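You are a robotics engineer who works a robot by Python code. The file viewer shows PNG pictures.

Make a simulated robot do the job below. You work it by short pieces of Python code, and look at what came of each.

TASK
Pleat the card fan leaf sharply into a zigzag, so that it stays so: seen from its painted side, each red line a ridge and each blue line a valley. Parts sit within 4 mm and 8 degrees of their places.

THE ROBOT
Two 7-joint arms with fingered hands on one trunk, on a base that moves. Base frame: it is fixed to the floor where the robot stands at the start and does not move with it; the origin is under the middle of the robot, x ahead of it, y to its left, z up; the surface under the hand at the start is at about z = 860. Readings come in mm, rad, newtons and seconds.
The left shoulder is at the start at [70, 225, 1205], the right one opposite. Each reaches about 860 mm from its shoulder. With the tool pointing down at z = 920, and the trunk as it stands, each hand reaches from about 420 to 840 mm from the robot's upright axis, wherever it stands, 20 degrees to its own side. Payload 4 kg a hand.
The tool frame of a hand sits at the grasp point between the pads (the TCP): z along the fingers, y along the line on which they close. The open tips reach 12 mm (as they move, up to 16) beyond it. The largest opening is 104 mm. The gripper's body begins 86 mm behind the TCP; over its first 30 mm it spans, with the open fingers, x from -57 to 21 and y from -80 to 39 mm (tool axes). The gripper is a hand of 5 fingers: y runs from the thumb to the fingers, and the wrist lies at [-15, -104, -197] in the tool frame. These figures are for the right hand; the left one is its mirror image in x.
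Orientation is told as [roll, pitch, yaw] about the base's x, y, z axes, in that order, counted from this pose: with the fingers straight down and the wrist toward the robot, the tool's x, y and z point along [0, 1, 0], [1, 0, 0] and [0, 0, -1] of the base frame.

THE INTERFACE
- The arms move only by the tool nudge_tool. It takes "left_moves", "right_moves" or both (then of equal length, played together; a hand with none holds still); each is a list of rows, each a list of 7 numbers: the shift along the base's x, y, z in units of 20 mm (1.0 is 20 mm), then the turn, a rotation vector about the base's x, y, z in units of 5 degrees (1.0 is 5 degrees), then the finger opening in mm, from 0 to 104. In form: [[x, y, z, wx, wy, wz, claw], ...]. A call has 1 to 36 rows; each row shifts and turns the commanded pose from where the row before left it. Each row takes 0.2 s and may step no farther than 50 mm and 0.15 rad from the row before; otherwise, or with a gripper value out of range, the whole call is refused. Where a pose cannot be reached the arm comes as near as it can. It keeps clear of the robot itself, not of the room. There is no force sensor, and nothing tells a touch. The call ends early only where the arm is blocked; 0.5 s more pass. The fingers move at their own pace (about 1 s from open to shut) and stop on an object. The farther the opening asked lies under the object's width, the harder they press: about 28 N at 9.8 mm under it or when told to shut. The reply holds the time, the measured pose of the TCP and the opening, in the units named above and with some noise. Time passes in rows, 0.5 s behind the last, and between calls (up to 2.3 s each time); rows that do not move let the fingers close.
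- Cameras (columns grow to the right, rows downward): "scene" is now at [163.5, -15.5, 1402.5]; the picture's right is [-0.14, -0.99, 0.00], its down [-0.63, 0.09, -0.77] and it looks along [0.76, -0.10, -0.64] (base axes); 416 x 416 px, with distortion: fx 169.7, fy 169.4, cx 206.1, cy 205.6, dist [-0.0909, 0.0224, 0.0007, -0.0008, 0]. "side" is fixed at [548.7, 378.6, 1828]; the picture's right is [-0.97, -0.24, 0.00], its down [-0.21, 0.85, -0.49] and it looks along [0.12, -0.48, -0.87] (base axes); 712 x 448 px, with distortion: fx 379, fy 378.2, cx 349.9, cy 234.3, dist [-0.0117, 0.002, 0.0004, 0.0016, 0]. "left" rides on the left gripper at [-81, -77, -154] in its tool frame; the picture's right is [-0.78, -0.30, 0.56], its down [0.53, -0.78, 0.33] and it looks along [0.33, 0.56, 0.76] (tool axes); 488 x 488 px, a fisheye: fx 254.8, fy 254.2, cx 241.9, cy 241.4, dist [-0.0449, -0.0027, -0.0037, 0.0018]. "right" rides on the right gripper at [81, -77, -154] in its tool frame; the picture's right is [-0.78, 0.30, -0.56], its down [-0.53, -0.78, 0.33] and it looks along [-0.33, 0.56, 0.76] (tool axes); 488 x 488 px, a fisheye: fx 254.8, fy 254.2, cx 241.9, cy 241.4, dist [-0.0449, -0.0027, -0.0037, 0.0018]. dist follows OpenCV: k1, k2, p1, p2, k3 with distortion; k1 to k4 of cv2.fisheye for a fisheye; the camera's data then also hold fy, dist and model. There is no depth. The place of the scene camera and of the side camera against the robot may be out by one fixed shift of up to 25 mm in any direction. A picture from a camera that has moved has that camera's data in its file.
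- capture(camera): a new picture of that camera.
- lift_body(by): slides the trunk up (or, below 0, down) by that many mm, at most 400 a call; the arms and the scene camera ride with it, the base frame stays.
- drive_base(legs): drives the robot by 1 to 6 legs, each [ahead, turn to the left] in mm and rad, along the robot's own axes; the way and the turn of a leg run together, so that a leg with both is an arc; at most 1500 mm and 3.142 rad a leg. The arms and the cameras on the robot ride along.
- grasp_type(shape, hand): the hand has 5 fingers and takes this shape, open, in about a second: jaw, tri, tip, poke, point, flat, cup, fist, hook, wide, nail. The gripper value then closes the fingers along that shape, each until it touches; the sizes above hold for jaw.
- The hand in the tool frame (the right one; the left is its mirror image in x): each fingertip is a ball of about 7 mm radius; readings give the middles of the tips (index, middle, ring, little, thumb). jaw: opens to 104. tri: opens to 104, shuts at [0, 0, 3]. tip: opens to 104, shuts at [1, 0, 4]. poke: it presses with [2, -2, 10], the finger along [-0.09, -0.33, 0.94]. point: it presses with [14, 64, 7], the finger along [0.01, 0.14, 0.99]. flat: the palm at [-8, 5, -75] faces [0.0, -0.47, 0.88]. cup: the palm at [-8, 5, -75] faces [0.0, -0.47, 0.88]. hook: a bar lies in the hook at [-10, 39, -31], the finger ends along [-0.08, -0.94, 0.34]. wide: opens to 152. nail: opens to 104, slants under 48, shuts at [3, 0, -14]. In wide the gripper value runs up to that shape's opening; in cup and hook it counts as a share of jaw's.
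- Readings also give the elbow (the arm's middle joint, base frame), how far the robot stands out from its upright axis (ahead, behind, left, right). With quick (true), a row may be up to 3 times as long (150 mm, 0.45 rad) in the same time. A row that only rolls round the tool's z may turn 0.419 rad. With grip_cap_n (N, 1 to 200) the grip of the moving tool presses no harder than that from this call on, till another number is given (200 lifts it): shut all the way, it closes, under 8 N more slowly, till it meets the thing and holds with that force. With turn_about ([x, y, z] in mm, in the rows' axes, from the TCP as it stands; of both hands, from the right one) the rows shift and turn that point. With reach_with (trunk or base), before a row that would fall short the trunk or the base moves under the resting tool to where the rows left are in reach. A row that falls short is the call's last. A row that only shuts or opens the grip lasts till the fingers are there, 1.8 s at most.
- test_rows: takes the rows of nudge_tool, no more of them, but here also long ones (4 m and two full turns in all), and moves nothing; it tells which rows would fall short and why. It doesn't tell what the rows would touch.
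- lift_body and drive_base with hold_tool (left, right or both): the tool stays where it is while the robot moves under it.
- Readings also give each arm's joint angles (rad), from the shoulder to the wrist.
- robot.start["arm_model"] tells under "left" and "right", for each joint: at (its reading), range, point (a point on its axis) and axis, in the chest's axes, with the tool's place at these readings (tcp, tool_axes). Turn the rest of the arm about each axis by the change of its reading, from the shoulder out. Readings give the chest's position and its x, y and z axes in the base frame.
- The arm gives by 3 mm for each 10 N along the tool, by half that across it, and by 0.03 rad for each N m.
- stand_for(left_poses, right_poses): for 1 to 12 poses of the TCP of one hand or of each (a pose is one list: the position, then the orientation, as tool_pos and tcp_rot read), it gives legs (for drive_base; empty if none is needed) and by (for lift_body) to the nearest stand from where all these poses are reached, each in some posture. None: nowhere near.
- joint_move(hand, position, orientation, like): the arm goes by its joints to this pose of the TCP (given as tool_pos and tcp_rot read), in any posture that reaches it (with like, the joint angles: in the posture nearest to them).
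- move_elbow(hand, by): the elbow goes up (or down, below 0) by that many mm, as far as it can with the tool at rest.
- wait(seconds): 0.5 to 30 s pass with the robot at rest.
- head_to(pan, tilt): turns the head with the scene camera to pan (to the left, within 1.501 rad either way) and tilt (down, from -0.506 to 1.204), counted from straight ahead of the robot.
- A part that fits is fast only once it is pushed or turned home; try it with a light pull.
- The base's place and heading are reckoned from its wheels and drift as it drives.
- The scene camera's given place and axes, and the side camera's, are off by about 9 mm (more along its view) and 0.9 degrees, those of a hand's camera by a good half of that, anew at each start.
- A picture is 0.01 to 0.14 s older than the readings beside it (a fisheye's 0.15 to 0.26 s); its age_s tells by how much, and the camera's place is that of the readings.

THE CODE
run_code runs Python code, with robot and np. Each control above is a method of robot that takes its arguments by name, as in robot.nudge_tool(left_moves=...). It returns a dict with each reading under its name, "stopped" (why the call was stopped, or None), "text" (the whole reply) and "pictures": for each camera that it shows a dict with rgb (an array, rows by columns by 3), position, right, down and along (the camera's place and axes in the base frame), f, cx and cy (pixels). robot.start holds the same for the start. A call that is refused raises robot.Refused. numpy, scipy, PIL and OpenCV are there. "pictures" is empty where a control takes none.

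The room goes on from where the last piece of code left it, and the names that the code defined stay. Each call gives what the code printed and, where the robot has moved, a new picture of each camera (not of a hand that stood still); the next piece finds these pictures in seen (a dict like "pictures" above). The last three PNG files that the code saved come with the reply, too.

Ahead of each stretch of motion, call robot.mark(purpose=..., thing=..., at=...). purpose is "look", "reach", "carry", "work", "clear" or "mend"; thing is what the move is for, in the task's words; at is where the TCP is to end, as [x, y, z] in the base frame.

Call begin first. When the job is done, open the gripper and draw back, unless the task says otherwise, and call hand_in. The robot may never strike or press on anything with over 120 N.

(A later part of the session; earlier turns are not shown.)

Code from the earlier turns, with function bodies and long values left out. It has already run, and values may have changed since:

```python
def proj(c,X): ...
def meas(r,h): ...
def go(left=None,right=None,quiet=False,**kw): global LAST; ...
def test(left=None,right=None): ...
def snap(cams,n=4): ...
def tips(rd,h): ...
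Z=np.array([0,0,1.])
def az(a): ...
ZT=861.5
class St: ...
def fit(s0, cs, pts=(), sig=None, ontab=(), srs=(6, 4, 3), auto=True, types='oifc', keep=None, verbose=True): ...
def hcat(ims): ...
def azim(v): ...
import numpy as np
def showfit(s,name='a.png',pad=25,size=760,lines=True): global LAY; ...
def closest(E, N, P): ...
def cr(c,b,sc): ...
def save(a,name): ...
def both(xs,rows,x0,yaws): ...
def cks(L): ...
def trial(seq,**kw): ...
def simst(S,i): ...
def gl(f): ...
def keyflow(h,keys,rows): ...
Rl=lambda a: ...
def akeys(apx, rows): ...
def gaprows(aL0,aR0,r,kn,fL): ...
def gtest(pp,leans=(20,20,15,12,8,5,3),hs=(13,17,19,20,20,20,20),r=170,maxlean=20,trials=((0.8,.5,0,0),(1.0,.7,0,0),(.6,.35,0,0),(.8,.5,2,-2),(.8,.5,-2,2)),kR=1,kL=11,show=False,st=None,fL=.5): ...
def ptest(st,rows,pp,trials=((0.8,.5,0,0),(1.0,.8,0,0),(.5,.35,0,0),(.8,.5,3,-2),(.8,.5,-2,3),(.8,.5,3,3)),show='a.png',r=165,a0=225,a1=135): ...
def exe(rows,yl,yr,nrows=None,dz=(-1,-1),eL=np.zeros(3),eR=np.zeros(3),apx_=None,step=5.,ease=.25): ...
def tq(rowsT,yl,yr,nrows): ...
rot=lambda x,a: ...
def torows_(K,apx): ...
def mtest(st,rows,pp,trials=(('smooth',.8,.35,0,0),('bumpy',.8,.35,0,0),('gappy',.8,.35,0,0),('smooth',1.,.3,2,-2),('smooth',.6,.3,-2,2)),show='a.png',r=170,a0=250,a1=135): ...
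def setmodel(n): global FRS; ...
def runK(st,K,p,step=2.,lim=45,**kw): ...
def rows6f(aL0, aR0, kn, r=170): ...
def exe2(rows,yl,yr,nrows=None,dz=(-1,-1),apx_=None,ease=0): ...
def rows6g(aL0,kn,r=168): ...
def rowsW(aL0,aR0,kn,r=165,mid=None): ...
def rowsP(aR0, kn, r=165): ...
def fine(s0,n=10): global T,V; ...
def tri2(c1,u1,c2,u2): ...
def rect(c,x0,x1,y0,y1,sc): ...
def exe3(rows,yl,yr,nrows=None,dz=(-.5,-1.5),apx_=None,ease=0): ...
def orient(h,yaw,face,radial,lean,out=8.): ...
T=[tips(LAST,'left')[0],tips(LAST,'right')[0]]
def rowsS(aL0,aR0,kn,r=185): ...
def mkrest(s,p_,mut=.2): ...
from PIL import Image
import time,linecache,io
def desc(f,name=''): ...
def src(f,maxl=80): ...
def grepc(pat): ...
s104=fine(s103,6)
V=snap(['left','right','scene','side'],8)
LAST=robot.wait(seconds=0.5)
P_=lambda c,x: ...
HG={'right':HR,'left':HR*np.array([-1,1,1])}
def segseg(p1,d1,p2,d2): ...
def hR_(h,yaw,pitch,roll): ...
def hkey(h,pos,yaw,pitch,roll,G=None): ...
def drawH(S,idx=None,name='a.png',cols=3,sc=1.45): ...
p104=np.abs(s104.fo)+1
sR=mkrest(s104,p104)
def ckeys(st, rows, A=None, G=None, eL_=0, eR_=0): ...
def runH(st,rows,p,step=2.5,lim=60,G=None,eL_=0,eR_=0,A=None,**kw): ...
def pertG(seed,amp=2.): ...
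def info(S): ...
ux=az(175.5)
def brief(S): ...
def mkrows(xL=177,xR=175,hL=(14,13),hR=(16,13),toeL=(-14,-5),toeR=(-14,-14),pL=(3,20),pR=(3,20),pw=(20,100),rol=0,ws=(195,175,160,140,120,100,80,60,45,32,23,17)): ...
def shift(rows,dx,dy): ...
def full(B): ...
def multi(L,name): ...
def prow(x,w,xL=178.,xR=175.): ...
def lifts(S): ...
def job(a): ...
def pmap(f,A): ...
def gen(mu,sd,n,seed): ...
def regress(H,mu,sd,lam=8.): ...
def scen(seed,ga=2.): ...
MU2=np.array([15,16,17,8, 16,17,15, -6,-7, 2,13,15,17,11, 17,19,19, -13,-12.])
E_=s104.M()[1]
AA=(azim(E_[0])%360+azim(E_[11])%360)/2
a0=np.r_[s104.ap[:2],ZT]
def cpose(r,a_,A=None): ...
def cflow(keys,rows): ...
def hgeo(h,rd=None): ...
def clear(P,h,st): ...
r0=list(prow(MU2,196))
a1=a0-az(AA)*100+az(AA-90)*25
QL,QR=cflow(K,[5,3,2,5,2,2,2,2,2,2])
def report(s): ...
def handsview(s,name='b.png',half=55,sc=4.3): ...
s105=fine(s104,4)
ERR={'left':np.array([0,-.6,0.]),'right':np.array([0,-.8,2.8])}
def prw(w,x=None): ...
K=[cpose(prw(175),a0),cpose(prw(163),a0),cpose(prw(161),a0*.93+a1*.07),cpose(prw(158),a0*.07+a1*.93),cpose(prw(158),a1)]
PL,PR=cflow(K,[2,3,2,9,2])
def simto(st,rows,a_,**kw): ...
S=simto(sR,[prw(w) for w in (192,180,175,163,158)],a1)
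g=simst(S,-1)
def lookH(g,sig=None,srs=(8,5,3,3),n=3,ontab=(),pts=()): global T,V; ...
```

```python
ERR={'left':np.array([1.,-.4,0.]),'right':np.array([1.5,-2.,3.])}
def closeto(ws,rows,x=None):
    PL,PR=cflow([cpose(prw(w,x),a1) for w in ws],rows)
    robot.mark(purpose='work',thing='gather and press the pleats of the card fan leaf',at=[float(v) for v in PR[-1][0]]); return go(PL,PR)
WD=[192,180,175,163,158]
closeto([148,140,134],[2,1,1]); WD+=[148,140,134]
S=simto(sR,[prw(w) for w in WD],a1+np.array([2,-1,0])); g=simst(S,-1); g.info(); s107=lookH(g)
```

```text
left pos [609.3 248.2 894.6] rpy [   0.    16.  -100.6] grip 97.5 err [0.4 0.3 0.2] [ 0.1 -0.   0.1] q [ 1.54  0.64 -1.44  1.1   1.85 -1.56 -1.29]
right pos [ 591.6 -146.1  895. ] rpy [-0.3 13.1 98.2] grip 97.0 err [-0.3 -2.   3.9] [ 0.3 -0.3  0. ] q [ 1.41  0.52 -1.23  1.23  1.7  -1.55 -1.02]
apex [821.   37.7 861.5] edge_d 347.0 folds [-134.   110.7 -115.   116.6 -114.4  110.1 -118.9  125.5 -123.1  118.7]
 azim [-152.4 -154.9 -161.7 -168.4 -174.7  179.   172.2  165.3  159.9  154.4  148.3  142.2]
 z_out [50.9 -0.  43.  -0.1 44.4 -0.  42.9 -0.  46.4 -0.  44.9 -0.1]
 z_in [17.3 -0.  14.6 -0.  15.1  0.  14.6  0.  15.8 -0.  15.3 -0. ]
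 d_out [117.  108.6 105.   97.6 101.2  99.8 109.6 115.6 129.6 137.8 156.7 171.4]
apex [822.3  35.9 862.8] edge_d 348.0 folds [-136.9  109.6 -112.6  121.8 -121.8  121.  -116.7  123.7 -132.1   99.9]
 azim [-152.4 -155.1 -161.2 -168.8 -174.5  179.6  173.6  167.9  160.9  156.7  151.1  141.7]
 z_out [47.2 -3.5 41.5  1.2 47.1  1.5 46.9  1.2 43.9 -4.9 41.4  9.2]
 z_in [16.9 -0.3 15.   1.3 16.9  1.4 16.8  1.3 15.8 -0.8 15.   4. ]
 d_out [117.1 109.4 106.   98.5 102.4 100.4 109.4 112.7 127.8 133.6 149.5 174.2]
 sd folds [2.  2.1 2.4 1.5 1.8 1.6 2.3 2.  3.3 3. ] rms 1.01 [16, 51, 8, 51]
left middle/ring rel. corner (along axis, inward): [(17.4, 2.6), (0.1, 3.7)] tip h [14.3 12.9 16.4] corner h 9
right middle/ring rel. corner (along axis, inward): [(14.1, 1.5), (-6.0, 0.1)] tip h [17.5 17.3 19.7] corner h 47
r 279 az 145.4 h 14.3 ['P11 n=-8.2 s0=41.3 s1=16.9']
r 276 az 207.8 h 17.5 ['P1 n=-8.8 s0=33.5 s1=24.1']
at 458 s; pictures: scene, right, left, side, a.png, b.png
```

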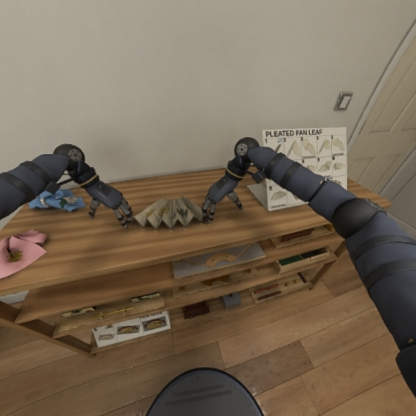

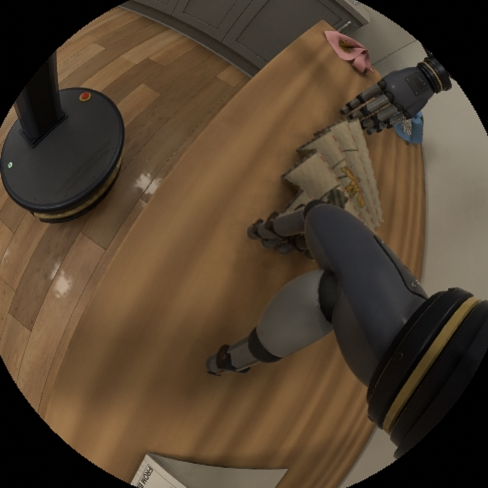

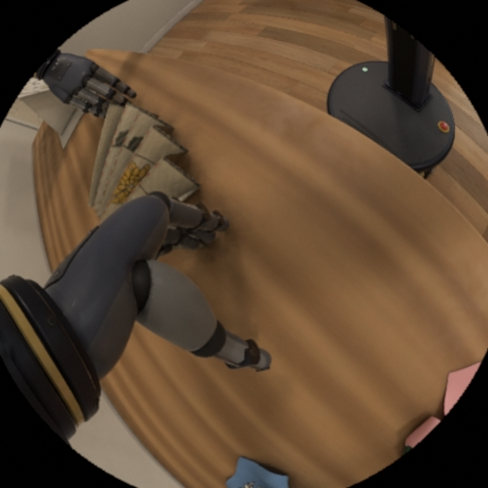

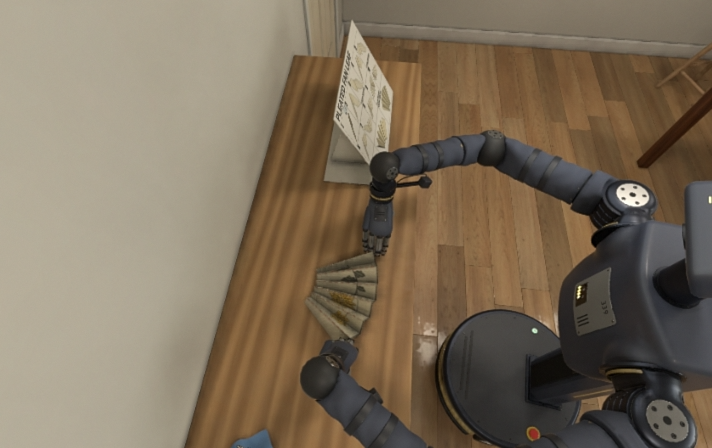

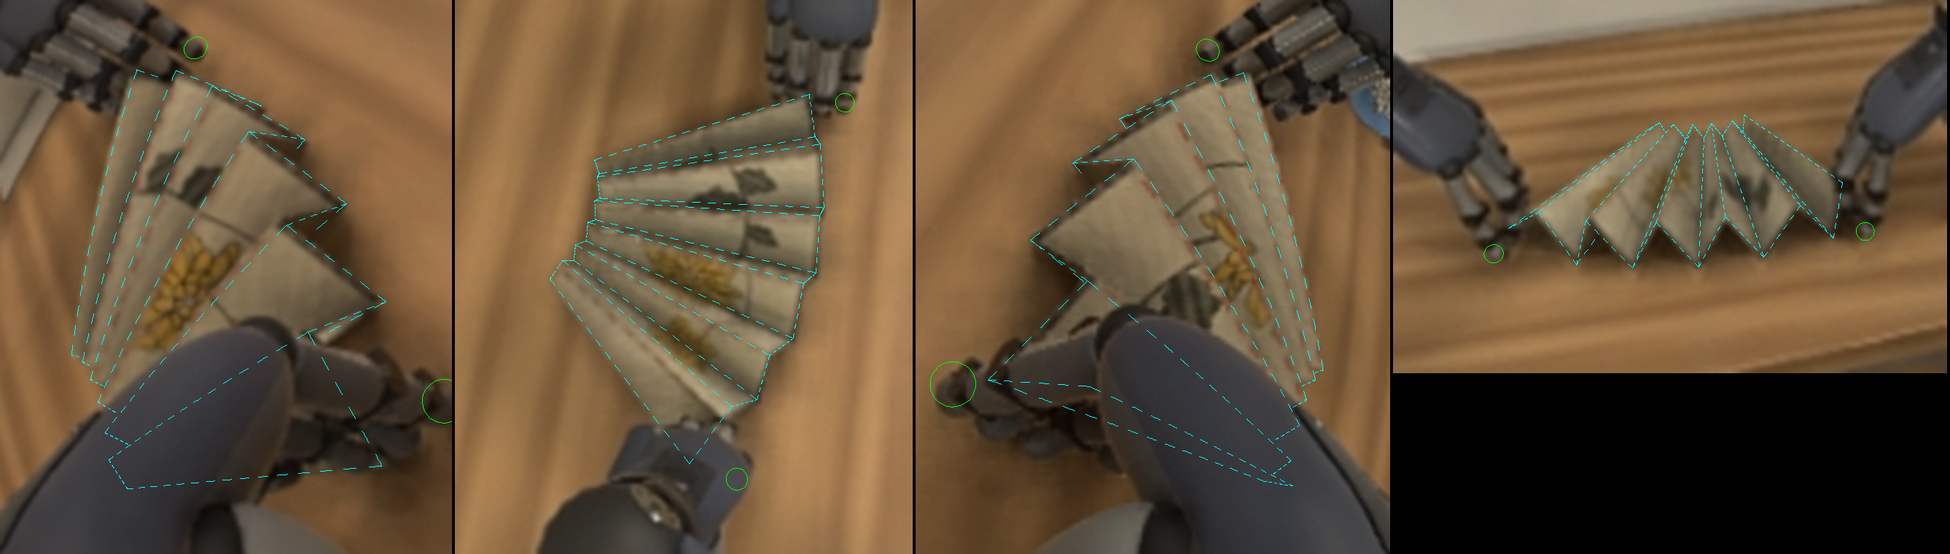

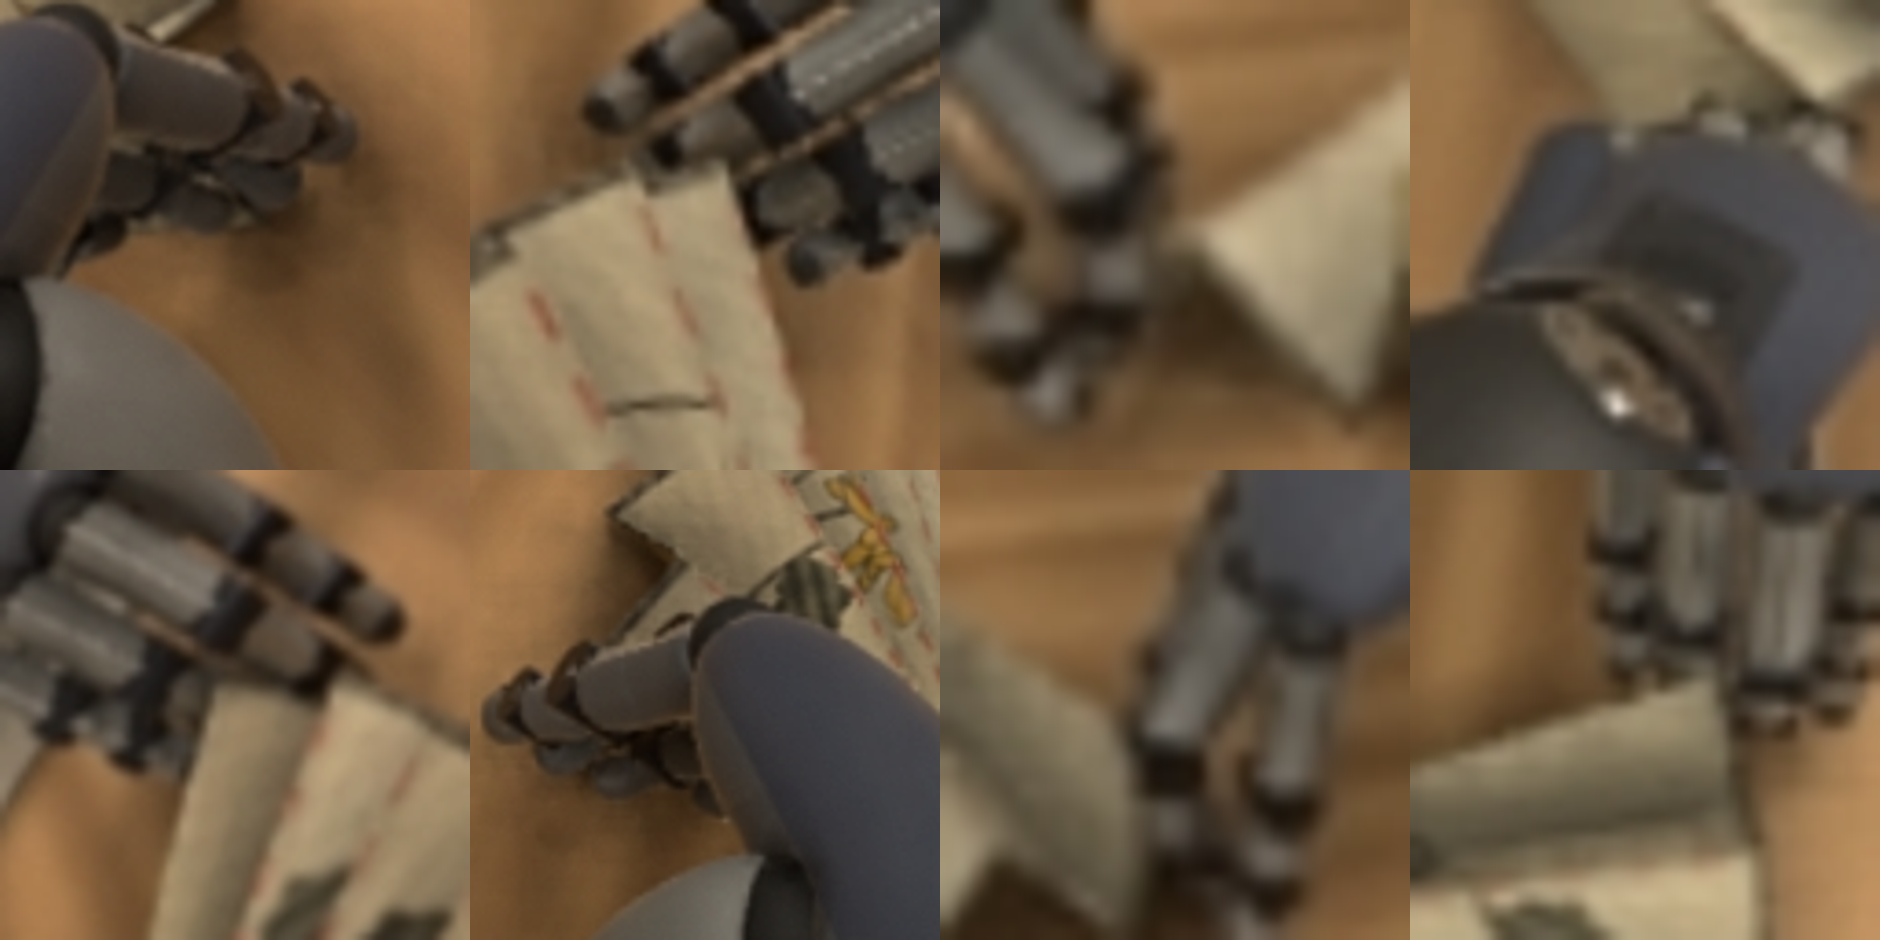

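```python
s107b=fit(g,[V['left'],V['side'],V['right'],V['scene']],sig=np.r_[4,4,2,3,3,3,[8]*10],srs=(5,3,3,2),ontab=(1,9,11)); s107b.V=V; report(s107b); showfit(s107b,'a.png')
save(hcat([cr(V['scene'],(115,185,225,240),17)]),'b.png')
```

```text
apex [821.6  37.2 861.9] edge_d 347.5 folds [-134.7  111.5 -119.7  120.8 -118.   117.3 -118.9  124.5 -118.3  104.7]
 azim [-152.3 -154.8 -161.5 -168.3 -173.7  180.   173.8  167.5  161.5  156.5  149.1  141.9]
 z_out [50.5 -0.4 43.  -0.2 46.3  2.  46.8  2.3 47.2 -0.2 41.2 -0.5]
 z_in [17.5  0.2 14.9  0.2 16.   1.  16.2  1.1 16.3  0.2 14.3  0.1]
 d_out [117.4 109.1 105.5  98.1 101.8  99.7 108.9 112.6 127.  133.5 154.4 173. ]
 sd folds [1.8 2.  2.1 1.8 2.1 1.7 2.1 1.8 1.7 1.7] rms 0.68 [16, 52, 7, 41]
left middle/ring rel. corner (along axis, inward): [(16.0, 3.2), (-1.3, 4.3)] tip h [14.3 12.9 16.4] corner h -1
right middle/ring rel. corner (along axis, inward): [(14.3, 0.7), (-6.2, -1.3)] tip h [17.5 17.3 19.7] corner h 51
r 277 az 145.6 h 14.3 ['P11 n=-5.5 s0=35.3 s1=22.7']
r 276 az 208.1 h 17.5 ['P1 n=-10.3 s0=37.1 s1=20.5']
at 458 s; pictures: a.png, b.png
```

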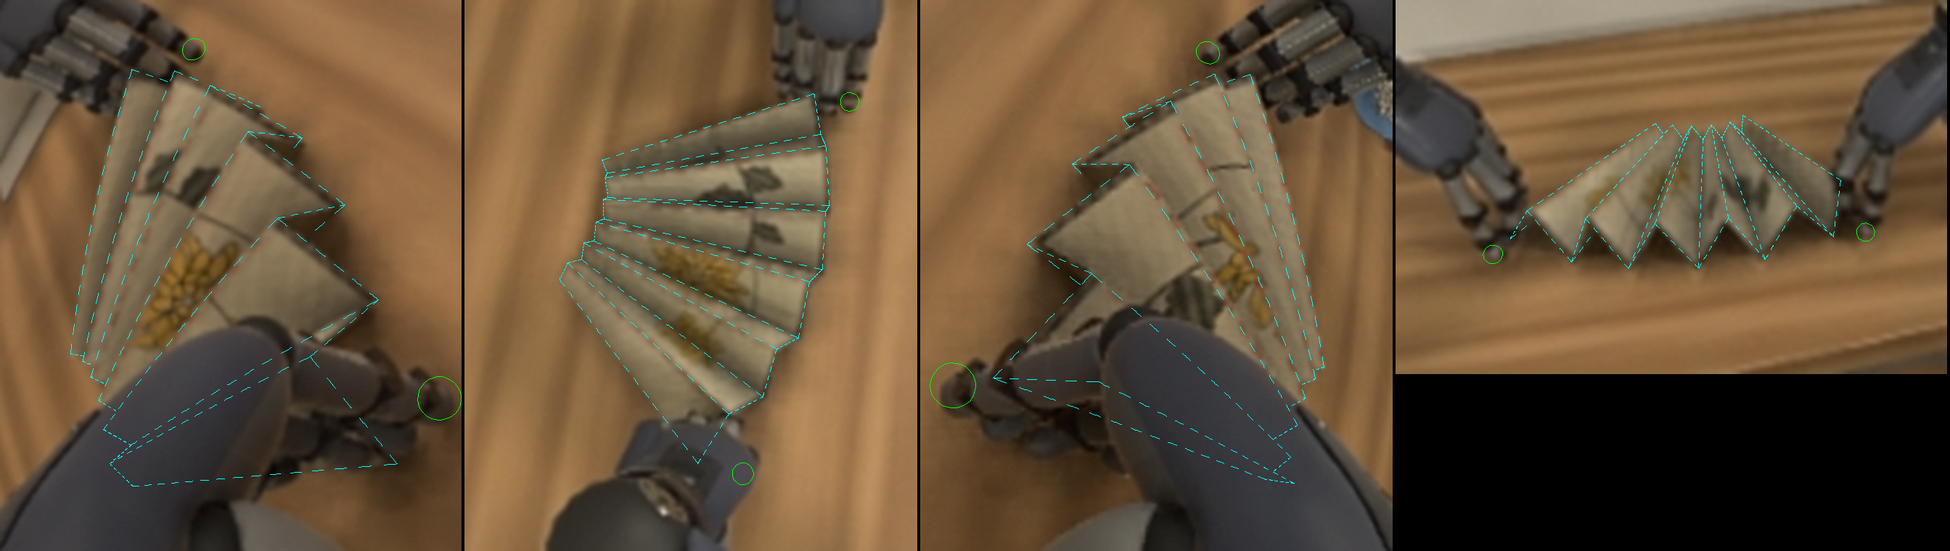

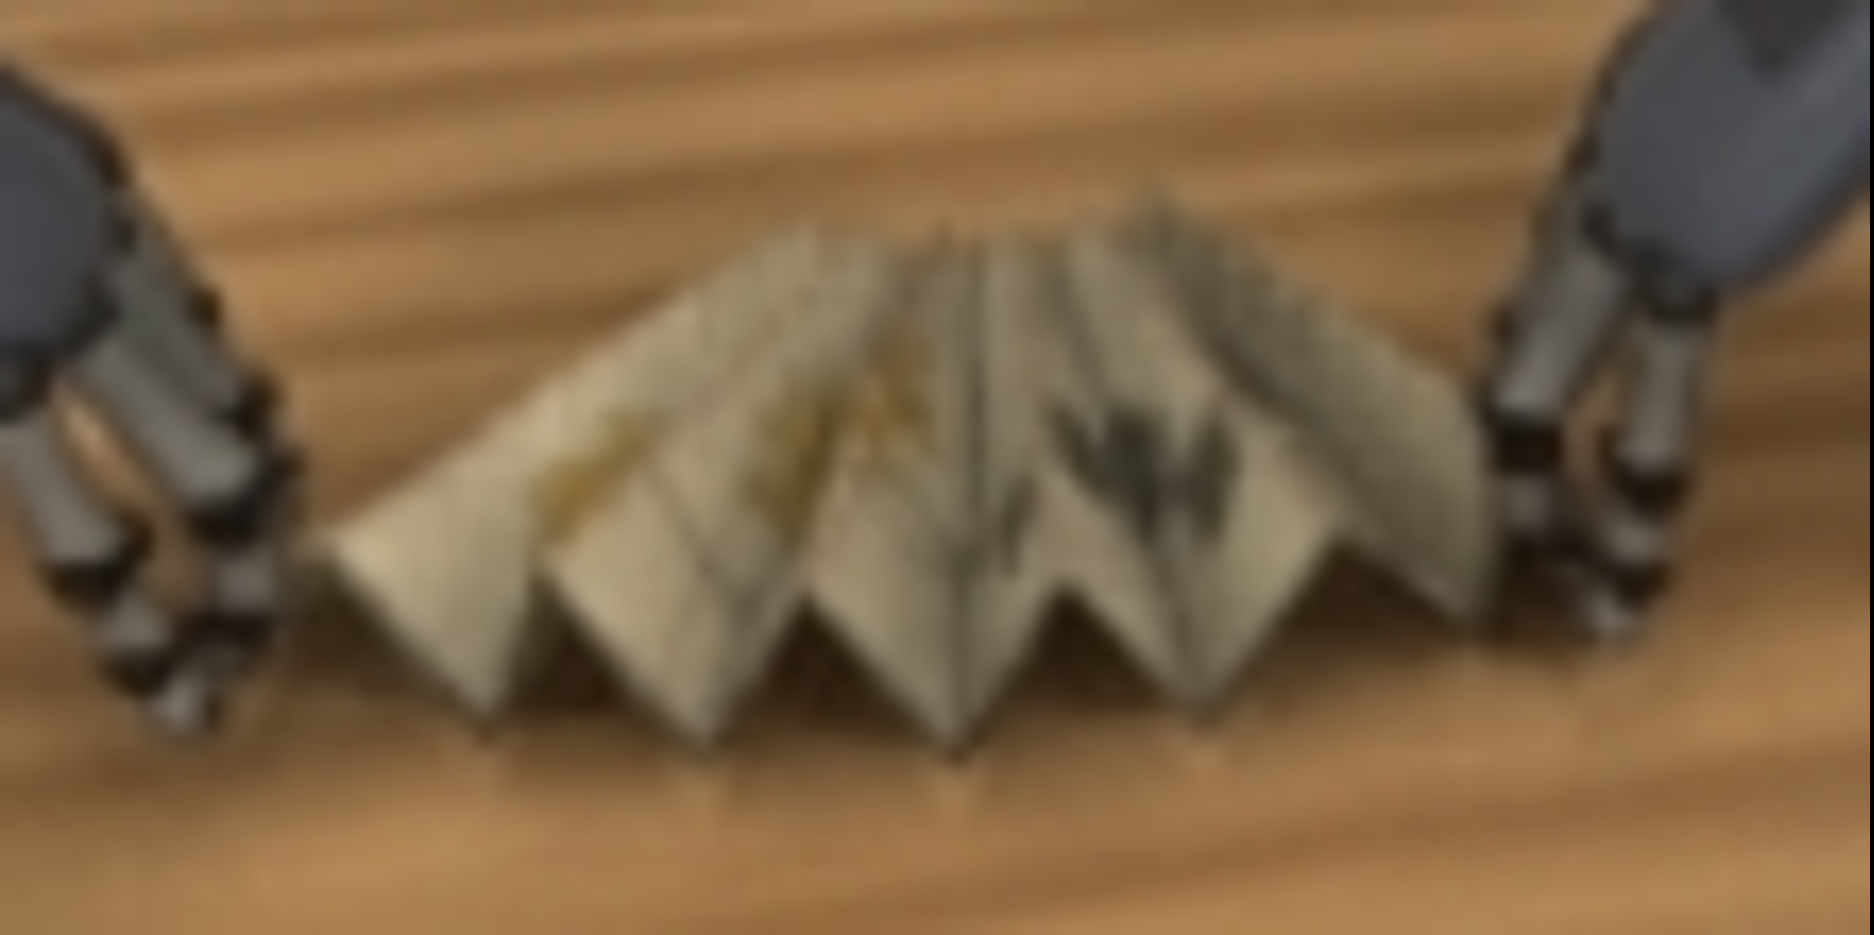

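```python
import copy
obsf=np.abs(s107b.fo); sgf=np.array([6,4,4,4,4,4,4,4,4,4.])
def scen2(seed):
    g=np.random.default_rng(seed)
    return dict(muf=g.uniform(.22,.9),mut=g.uniform(.12,.4),k=float(np.exp(g.uniform(np.log(.6),np.log(3)))),G=pertG(seed+10**6,1.8),eL_=ux*g.normal(0,1.5)+Z*g.normal(0.5,1.2),eR_=ux*g.normal(0,1.5)+Z*g.normal(0.5,1.2))
def job1(seed):
    kw=scen2(seed); S=runH(sR,[prw(w) for w in WD[1:]],p104,step=4.1,A=AA,**kw); f=np.abs(np.degrees(S.th)); L=lifts(S)[-1]
    return float((((f-obsf)/sgf)**2).sum()+(L[1:5].max()/4)**2),f,L
t0=time.time(); R1=pmap(job1,list(range(500,740))); print(time.time()-t0)
o=np.argsort([r[0] for r in R1])
for i in o[:16]:
    kw=scen2(500+i); print(500+i,round(R1[i][0],1),np.round(R1[i][1]).astype(int),'muf %.2f mut %.2f k %.1f'%(kw['muf'],kw['mut'],kw['k']),np.round(kw['eL_'][2],1),'dy mid D,P ring D,P',np.round((kw['G']['left']-HG['left'])[1:3,1:3,1].ravel(),1),np.round(R1[i][2],0))
```

```text
110.2049949169159
730 6.0 [138 110 116 118 116 111 121 128 120 108] muf 0.38 mut 0.31 k 0.7 1.1 dy mid D,P ring D,P [-0.8 -0.2 -1.4  1.9] [ 0. -0.  0.  0. -0. -0.]
536 6.2 [136 112 116 118 117 112 120 130 121 108] muf 0.36 mut 0.15 k 0.7 2.0 dy mid D,P ring D,P [-0.9 -2.5 -0.6  2.5] [-0. -0.  0.  1. -0. -0.]
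702 6.6 [137 111 118 117 115 113 118 129 123 109] muf 0.30 mut 0.17 k 1.5 1.4 dy mid D,P ring D,P [ 0.8 -1.2 -0.1 -0.4] [ 1. -0.  1.  2. -0. -0.]
675 7.6 [137 113 117 118 116 112 121 128 121 112] muf 0.35 mut 0.39 k 1.2 -0.1 dy mid D,P ring D,P [0.5 0.3 0.2 1. ] [ 0. -0.  0.  0. -0. -0.]
724 8.2 [137 108 116 116 113 112 116 127 122 108] muf 0.28 mut 0.36 k 1.7 1.8 dy mid D,P ring D,P [-1.9  4.2  2.2  2.1] [ 0. -0.  2.  2. -0. -0.]
638 8.6 [134 113 117 117 115 113 118 128 123 112] muf 0.43 mut 0.31 k 2.1 -0.5 dy mid D,P ring D,P [-1.2  3.9 -1.   1.2] [-0. -0.  1.  1. -0. -0.]
579 8.7 [134 115 117 117 116 111 120 128 122 111] muf 0.39 mut 0.38 k 0.7 1.3 dy mid D,P ring D,P [-0.6  3.8 -0.3 -0.6] [-0. -0. -0.  0. -0. -0.]
602 9.6 [131 116 117 116 117 113 118 129 124 110] muf 0.40 mut 0.37 k 2.3 0.8 dy mid D,P ring D,P [-1.2  2.7  3.3  2.9] [-0. -0.  0.  1. -0. -0.]
582 11.5 [136 110 115 117 115 110 119 126 121 113] muf 0.38 mut 0.17 k 1.0 1.8 dy mid D,P ring D,P [ 0.6  4.3 -2.6  2.1] [ 0. -0. -0.  0. -0. -0.]
603 11.7 [134 112 116 116 114 110 119 126 121 113] muf 0.35 mut 0.23 k 0.8 0.5 dy mid D,P ring D,P [ 0.1  1.  -1.5  0.6] [ 0. -0. -0.  0. -0. -0.]
710 11.8 [133 113 117 116 115 111 118 127 122 114] muf 0.38 mut 0.15 k 2.0 1.5 dy mid D,P ring D,P [ 0.4  3.4  1.9 -3.6] [ 1. -0. -0.  1. -0. -0.]
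622 12.0 [133 113 117 118 116 111 120 128 123 115] muf 0.35 mut 0.14 k 0.9 0.8 dy mid D,P ring D,P [ 0.6  2.2 -0.4  1.9] [-0. -0. -0.  0. -0. -0.]
651 12.7 [134 113 117 116 115 111 118 126 122 114] muf 0.29 mut 0.36 k 1.6 -1.1 dy mid D,P ring D,P [-1.8  1.6 -0.  -0.8] [ 1. -0. -0.  0. -0. -0.]
656 12.9 [137 111 115 117 115 110 118 126 122 114] muf 0.31 mut 0.34 k 1.5 0.1 dy mid D,P ring D,P [-0.2  2.   0.6 -3.1] [ 0. -0. -0.  0. -0. -0.]
643 12.9 [137 109 115 116 114 110 118 126 122 114] muf 0.24 mut 0.14 k 1.7 -0.3 dy mid D,P ring D,P [-2.8  0.3 -0.3  4.5] [ 1. -0.  0.  1. -0. -0.]
545 13.5 [134 113 116 116 115 111 118 126 122 115] muf 0.36 mut 0.35 k 1.7 -0.5 dy mid D,P ring D,P [ 0.4  2.7  0.8 -0.1] [-0. -0. -0.  0. -0. -0.]
at 458 s; pictures: none, as the robot has not moved
```

```python
top=[500+i for i in o[:14]]
def cont(opt,w):
    r=list(prw(w)); (pl,hl)=opt; ws_=[17,50,70,90,110,124,134]
    r[4]=np.interp(w,ws_,list(pl)+[prw(134)[4]]); r[2]=np.interp(w,ws_,list(hl)+[prw(134)[2]]); return tuple(r)
OPT={'same':((3,8,12.5,17,16.5,16),(14,15,15.7,16.3,17,16.8)),
 'low':((3,8,12,15,15,15),(14,14,14,13.5,13,13.5)),
 'upright':((3,7,9,11,11,12),(14,15,15.7,16,16,16)),
 'both':((3,7,9,11,12,13),(14,15,15,14.5,14,14)),
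 'more':((3,5,6,7,8,10),(14,15,16,16,15,14.5))}
W2=[124,117,110,100,90,80,70,60,50,42,35,28,21,17]
def job2(a):
    nm,seed,km=a; kw=scen2(seed); kw['k']*=km
    S=runH(sR,[prw(w) for w in WD[1:]]+[cont(OPT[nm],w) for w in W2],p104,step=4.1,lim=40,A=AA,**kw); L=lifts(S)[len(WD)-1:]
    return (int(max(L[:,1:5].max(),0)) if len(S.rec)==len(WD)-1+len(W2) else 99),int(S.p.min())
t0=time.time()
for nm in OPT:
    for km in (1,2):
        r=pmap(job2,[(nm,s,km) for s in top]); print(nm,km,[x[0] for x in r],min(x[1] for x in r),round(time.time()-t0))
```

```text
same 1 [0, 1, 1, 1, 2, 2, 0, 3, 0, 1, 1, 0, 2, 0] 104 25
same 2 [1, 3, 1, 2, 3, 3, 1, 3, 0, 0, 0, 0, 2, 0] 98 51
low 1 [0, 0, 2, 1, 4, 5, 2, 6, 3, 0, 0, 0, 2, 2] 104 77
low 2 [1, 0, 1, 0, 5, 6, 3, 5, 3, 0, 1, 1, 2, 1] 100 103
upright 1 [0, 0, 1, 2, 1, 1, 0, 1, 1, 0, 0, 0, 1, 0] 104 129
upright 2 [1, 0, 1, 3, 2, 2, 1, 2, 1, 0, 0, 0, 2, 0] 99 162
both 1 [0, 0, 1, 0, 3, 3, 0, 3, 3, 0, 1, 0, 2, 1] 104 190
both 2 [0, 0, 3, 5, 4, 3, 2, 3, 99, 1, 1, 0, 2, 0] 78 220
more 1 [1, 0, 2, 2, 2, 2, 0, 1, 99, 1, 1, 2, 2, 1] 61 249
more 2 [2, 0, 2, 3, 2, 99, 0, 2, 99, 2, 0, 99, 2, 0] 64 277
at 458 s; pictures: none, as the robot has not moved
```

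```python
OP=((3,7.5,10.5,13,13,13.5),(14,15,15.7,16,16,16))
def close2(ws,rows):
    PL,PR=cflow([cpose(cont(OP,w),a1) for w in ws],rows)
    robot.mark(purpose='work',thing='gather and press the pleats of the card fan leaf',at=[float(v) for v in PR[-1][0]]); return go(PL,PR)
RD=[prw(w) for w in WD]
def pred():
    kw=scen2(730); S=simto(sR,RD,a1+np.array([2,-1,0]),**kw); g=simst(S,-1); print('sim',np.round(g.fo)); return g
ERR={'left':np.array([.5,0,0.]),'right':np.array([.3,-2.,3.3])}
close2([124,110,102],[2,2,1]); RD+=[cont(OP,w) for w in (124,110,102)]
s108=lookH(pred(),srs=(5,3,3,2),ontab=(11,),sig=np.r_[4,4,2,3,3,3,[8]*10]); save(hcat([cr(V['scene'],(115,185,225,240),17)]),'c.png')
```

```text
left pos [607.7 216.9 891.1] rpy [  -0.2   13.1 -101. ] grip 97.5 err [ 0.6 -0.3  0.2] [0.2 0.2 0.2] q [ 1.51  0.61 -1.41  1.11  1.87 -1.54 -1.26]
right pos [ 591.5 -110.   896.5] rpy [ 0.2 15.4 98.1] grip 97.0 err [ 0.1 -0.3  3.5] [0.  0.2 0.2] q [ 1.44  0.44 -1.27  1.22  1.68 -1.54 -0.95]
sim [-157.  131. -134.  130. -128.  124. -133.  140. -138.  135.]
apex [835.8  34.1 861.9] edge_d 361.1 folds [-154.4  127.7 -141.5  139.9 -131.8  138.  -124.9  137.8 -148.8  123.4]
 azim [-162.9 -163.1 -168.2 -173.7 -176.1  178.2  173.9  169.7  162.8  161.4  156.3  150.1]
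 z_out [52.3  0.4 47.7  1.4 52.3  6.3 54.8  6.2 48.8 -2.9 44.4 -0.2]
 z_in [18.   0.4 16.5  0.7 18.   2.4 18.9  2.4 16.8 -0.8 15.3  0.2]
 d_out [119.9 114.4 116.3 111.2 117.1 114.5 124.  123.3 138.5 136.9 150.8 162.8]
 sd folds [1.6 2.6 2.  2.  1.9 2.3 2.4 2.  3.2 1.8] rms 0.8 [12, 41, 8, 29]
left middle/ring rel. corner (along axis, inward): [(12.4, 2.6), (-5.1, 3.3)] tip h [13.7 12.2 16.4] corner h -0
right middle/ring rel. corner (along axis, inward): [(11.6, -0.1), (-9.5, -3.6)] tip h [16.9 16.5 18.4] corner h 52
r 276 az 152.5 h 13.7 ['P11 n=-2.6 s0=39.9 s1=17.9']
r 273 az 199.5 h 16.9 ['P1 n=-12.4 s0=40.2 s1=16.8']
at 464 s; pictures: scene, right, left, side, a.png, b.png, c.png
```

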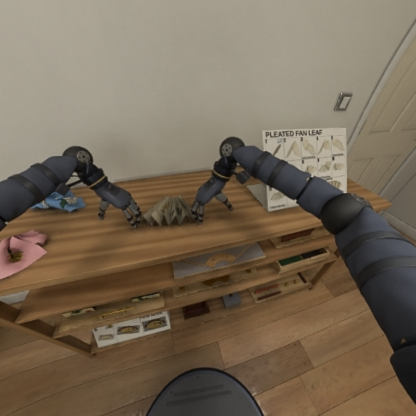

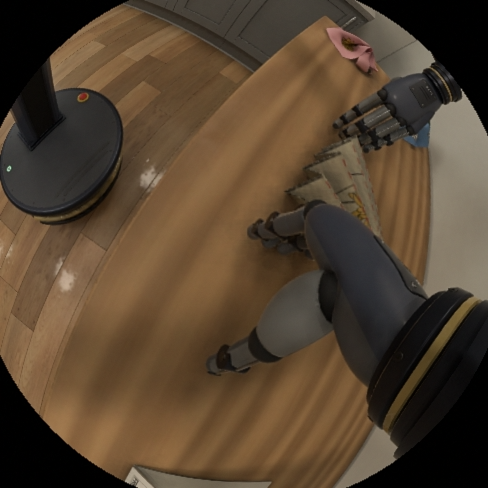

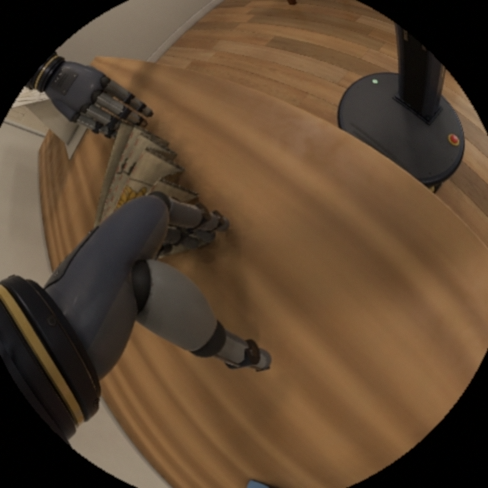

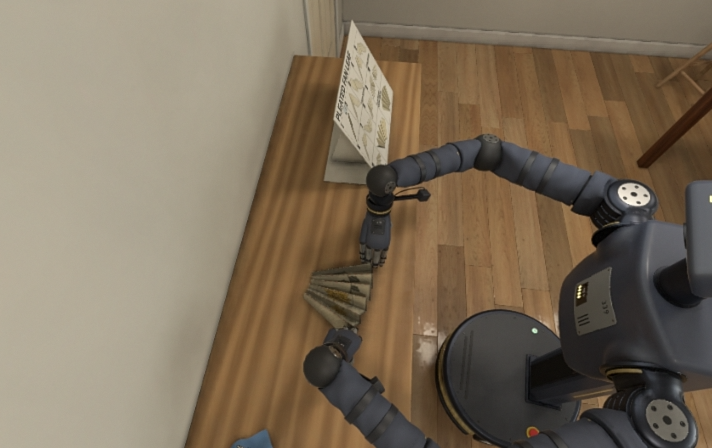

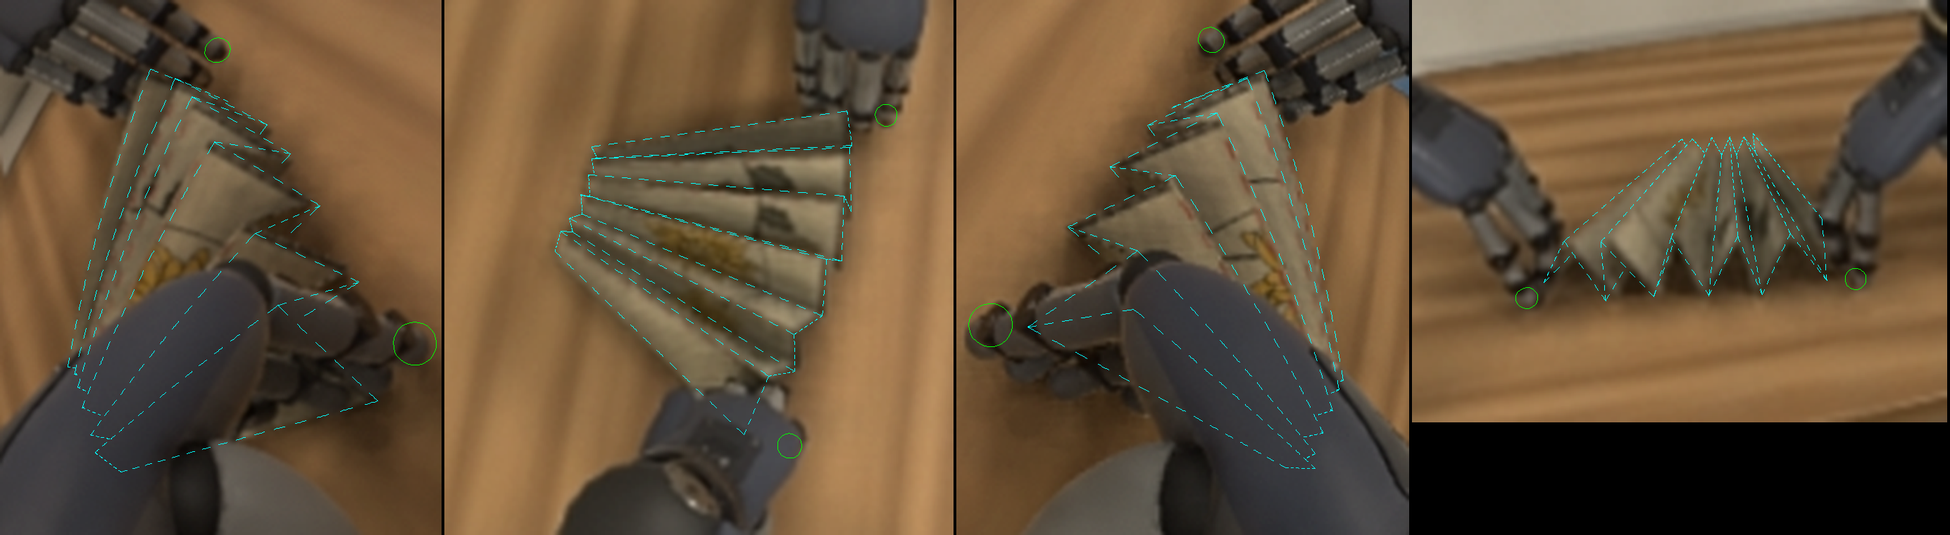

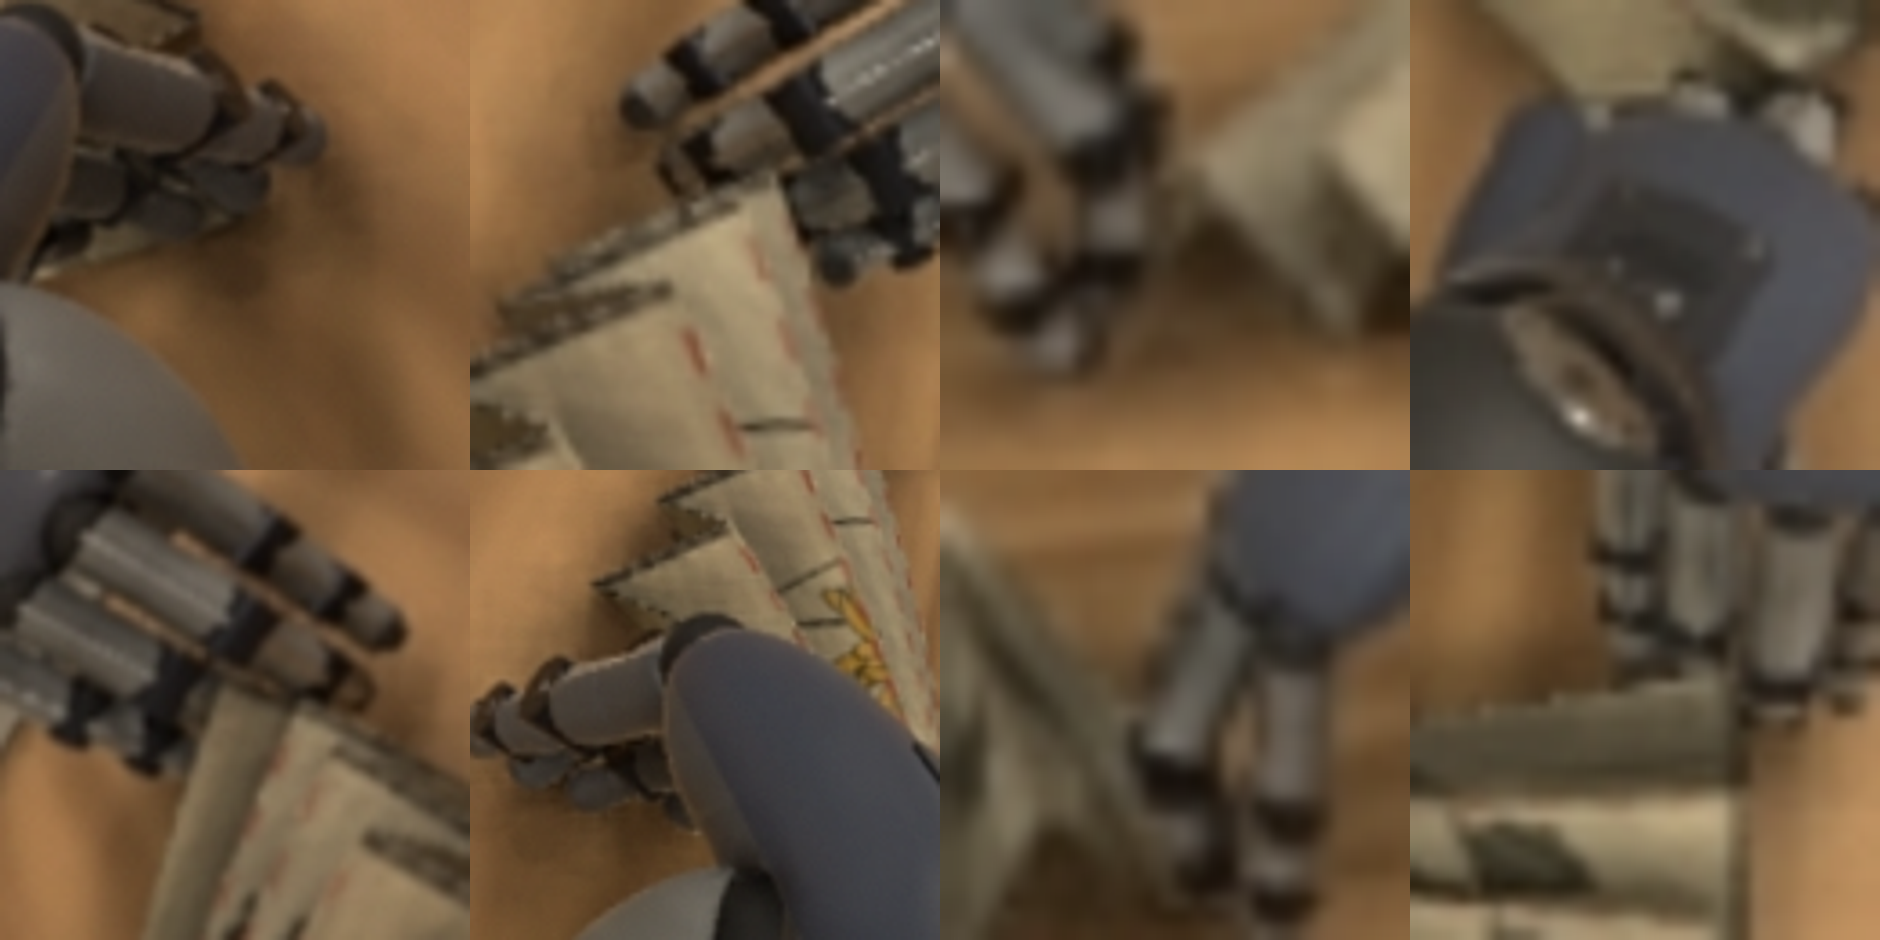

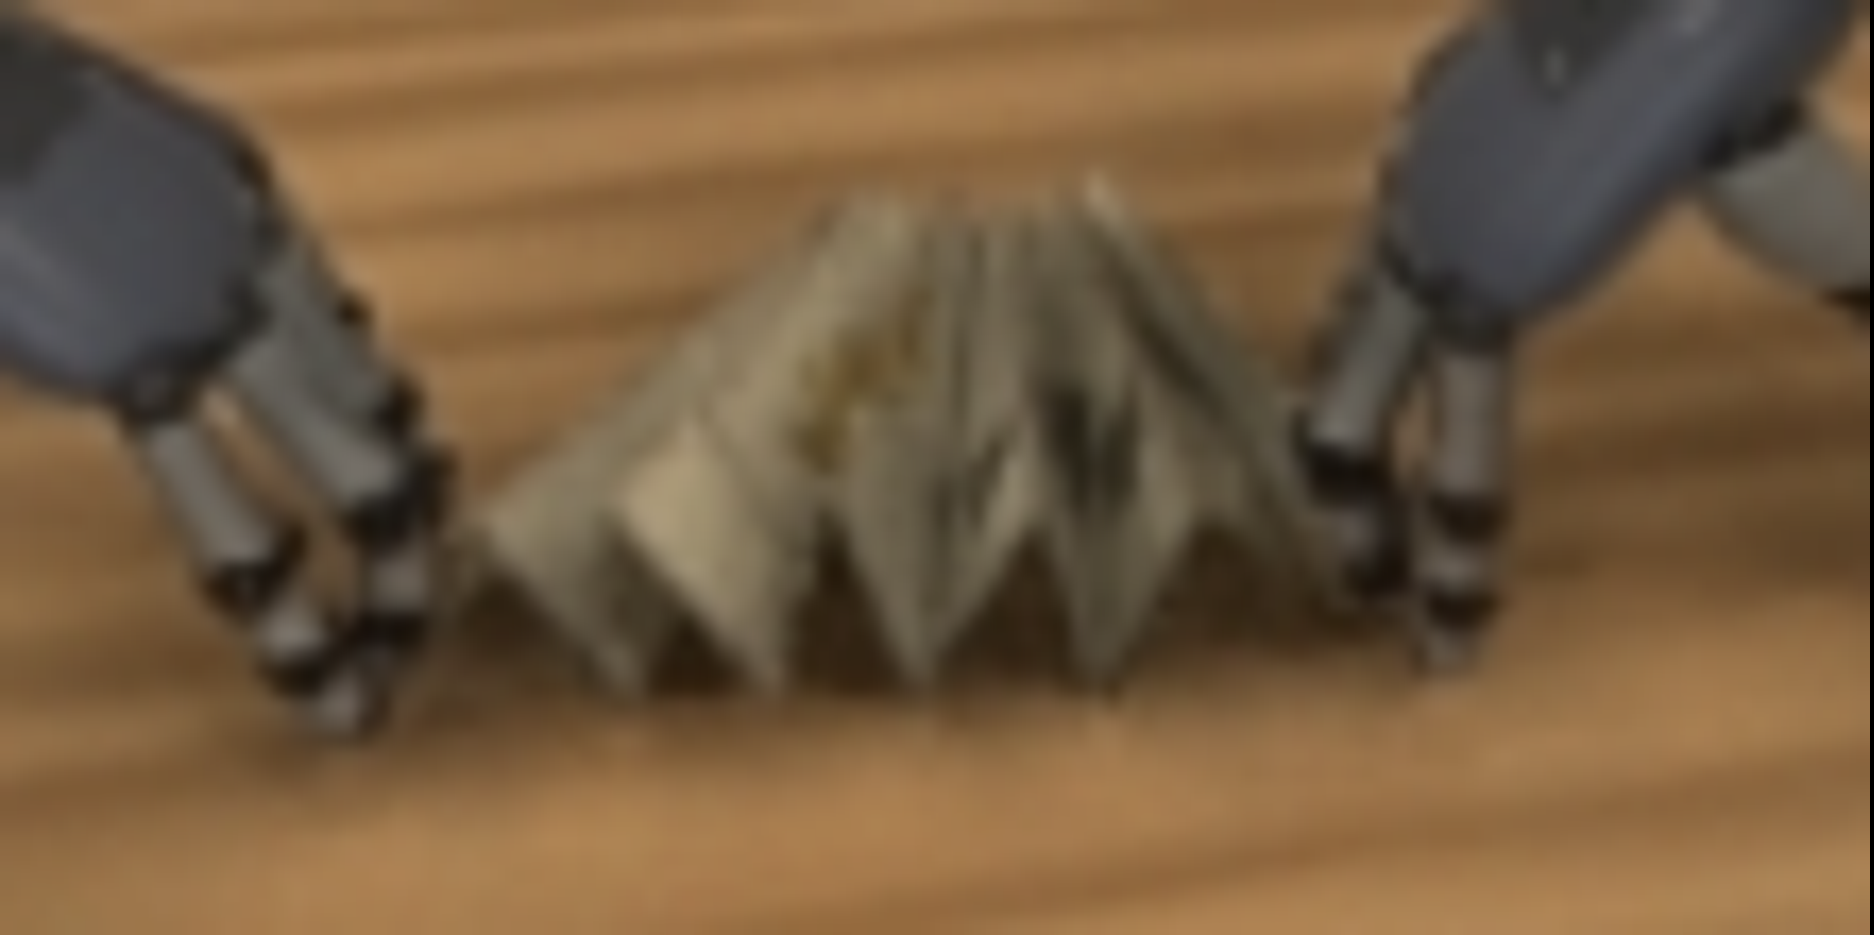

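```python
V=snap(['left','side','right','scene'],8)
s108b=fit(s108,[V['left'],V['side'],V['right'],V['scene']],sig=np.r_[4,4,2,3,3,3,[8]*10],srs=(3,3,2,2),ontab=(9,11)); s108b.V=V; report(s108b); showfit(s108b,'a.png')
ob2=np.abs(s108b.fo); zo2=(s108b.ap[2]-ZT+250*s108b.M()[1][1::2,2])
PM=np.array([.38,.25,np.log(1.2),.5,.5,0,0, 0,0,0,0, 0,0,0,0, 0,0]); PS=np.array([.12,.12,.55,1.5,1.5,1.5,1.5, 1.6,2.2,1.6,2.2, 1.6,2.2,1.6,2.2, 1.,1.])
def scv(z):
    v=PM+PS*z; G={h:HG[h].copy() for h in HG}; G['left'][1:3,1:3,1]+=v[7:11].reshape(2,2); G['right'][1:3,1:3,1]+=v[11:15].reshape(2,2); G['left'][1:3,0,1]+=v[15:17]
    return dict(muf=max(v[0],.1),mut=max(v[1],.05),k=float(np.exp(v[2])),G=G,eL_=Z*v[3]+ux*v[5],eR_=Z*v[4]+ux*v[6])
iW=WD.index(134)-1
def job3(z):
    S=runH(sR,RD[1:],p104,step=4.1,A=AA,**scv(z)); f1=np.abs(np.degrees(S.rec[iW][2])); f2=np.abs(np.degrees(S.th)); L=lifts(S)*1.25
    if len(S.rec)<len(RD)-1: return 1e3,f1,f2,L[-1]
    return float((((f1-obsf)/4)**2).sum()+(((f2-ob2)/4.5)**2).sum()+(((L[-1]-zo2)/2.5)**2).sum()+(z*z).sum()),f1,f2,L[-1]
t0=time.time(); g_=np.random.default_rng(0); m_=np.zeros(17); s_=np.ones(17); POOL=[]
for it in range(4):
    Zs=m_+s_*g_.normal(size=(90,17)); r=pmap(job3,list(Zs)); POOL+=[(q[0],z,q) for q,z in zip(r,Zs)]; POOL.sort(key=lambda t:t[0])
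    El=np.array([p_[1] for p_ in POOL[:14]]); m_=El.mean(0); s_=np.maximum(El.std(0),.45); print(it,round(POOL[0][0],1),round(POOL[13][0],1),round(time.time()-t0))
print(np.round(PM+PS*m_,2)); print(np.round(ob2),np.round(zo2))
for p_ in POOL[:6]: print(round(p_[0],1),np.round(p_[2][1]).astype(int),np.round(p_[2][2]).astype(int),np.round(p_[2][3]).astype(int),'k %.1f'%scv(p_[1])['k'])
```

```text
apex [835.7  35.3 861.6] edge_d 361.2 folds [-151.4  125.3 -141.2  134.6 -132.3  143.1 -120.7  141.2 -150.   119.5]
 azim [-162.1 -162.7 -168.  -173.6 -175.9  177.3  174.3  169.8  162.3  162.3  156.3  150.3]
 z_out [52.1  0.2 47.   1.1 52.1  9.  59.1 11.1 51.9 -0.1 45.  -0.2]
 z_in [17.8  0.2 16.1  0.5 17.8  3.1 20.2  3.8 17.7  0.1 15.4  0. ]
 d_out [120.6 114.8 116.4 111.3 117.1 115.4 124.8 123.4 140.  135.2 151.2 162.4]
 sd folds [1.6 2.5 2.  1.9 1.4 1.9 2.1 2.  1.9 2.2] rms 0.67 [13, 38, 8, 31]
left middle/ring rel. corner (along axis, inward): [(11.9, 3.0), (-5.7, 3.7)] tip h [13.7 12.2 16.4] corner h -0
right middle/ring rel. corner (along axis, inward): [(12.7, 1.9), (-8.3, -1.6)] tip h [16.9 16.5 18.4] corner h 52
r 276 az 152.7 h 13.7 ['P11 n=-3.2 s0=39.8 s1=17.8']
r 273 az 199.8 h 16.9 ['P1 n=-10.9 s0=39.8 s1=17.3']
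Process ForkProcess-20:
Traceback (most recent call last):
  File "code308", line 3, in w
    def w(): b.send([f(x) for x in A[1::2]])
                     ~^^^
  File "code324", line 10, in job3
    S=runH(sR,RD[1:],p104,step=4.1,A=AA,**scv(z)); f1=np.abs(np.degrees(S.rec[iW][2])); f2=np.abs(np.degrees(S.th)); L=lifts(S)*1.25
                                                                        ~~~~~^^^^
IndexError: list index out of range
Traceback (most recent call last):
  File "code324", line 15, in <module>
    Zs=m_+s_*g_.normal(size=(90,17)); r=pmap(job3,list(Zs)); POOL+=[(q[0],z,q) for q,z in zip(r,Zs)]; POOL.sort(key=lambda t:t[0])
                                        ~~~~^^^^^^^^^^^^^^^
  File "code308", line 4, in pmap
    p=cx.Process(target=w); p.start(); r0=[f(x) for x in A[0::2]]; r1=a.recv(); p.join()
                                           ~^^^
  File "code324", line 10, in job3
    S=runH(sR,RD[1:],p104,step=4.1,A=AA,**scv(z)); f1=np.abs(np.degrees(S.rec[iW][2])); f2=np.abs(np.degrees(S.th)); L=lifts(S)*1.25
                                                                        ~~~~~^^^^
IndexError: list index out of range
at 472 s; pictures: a.png
```

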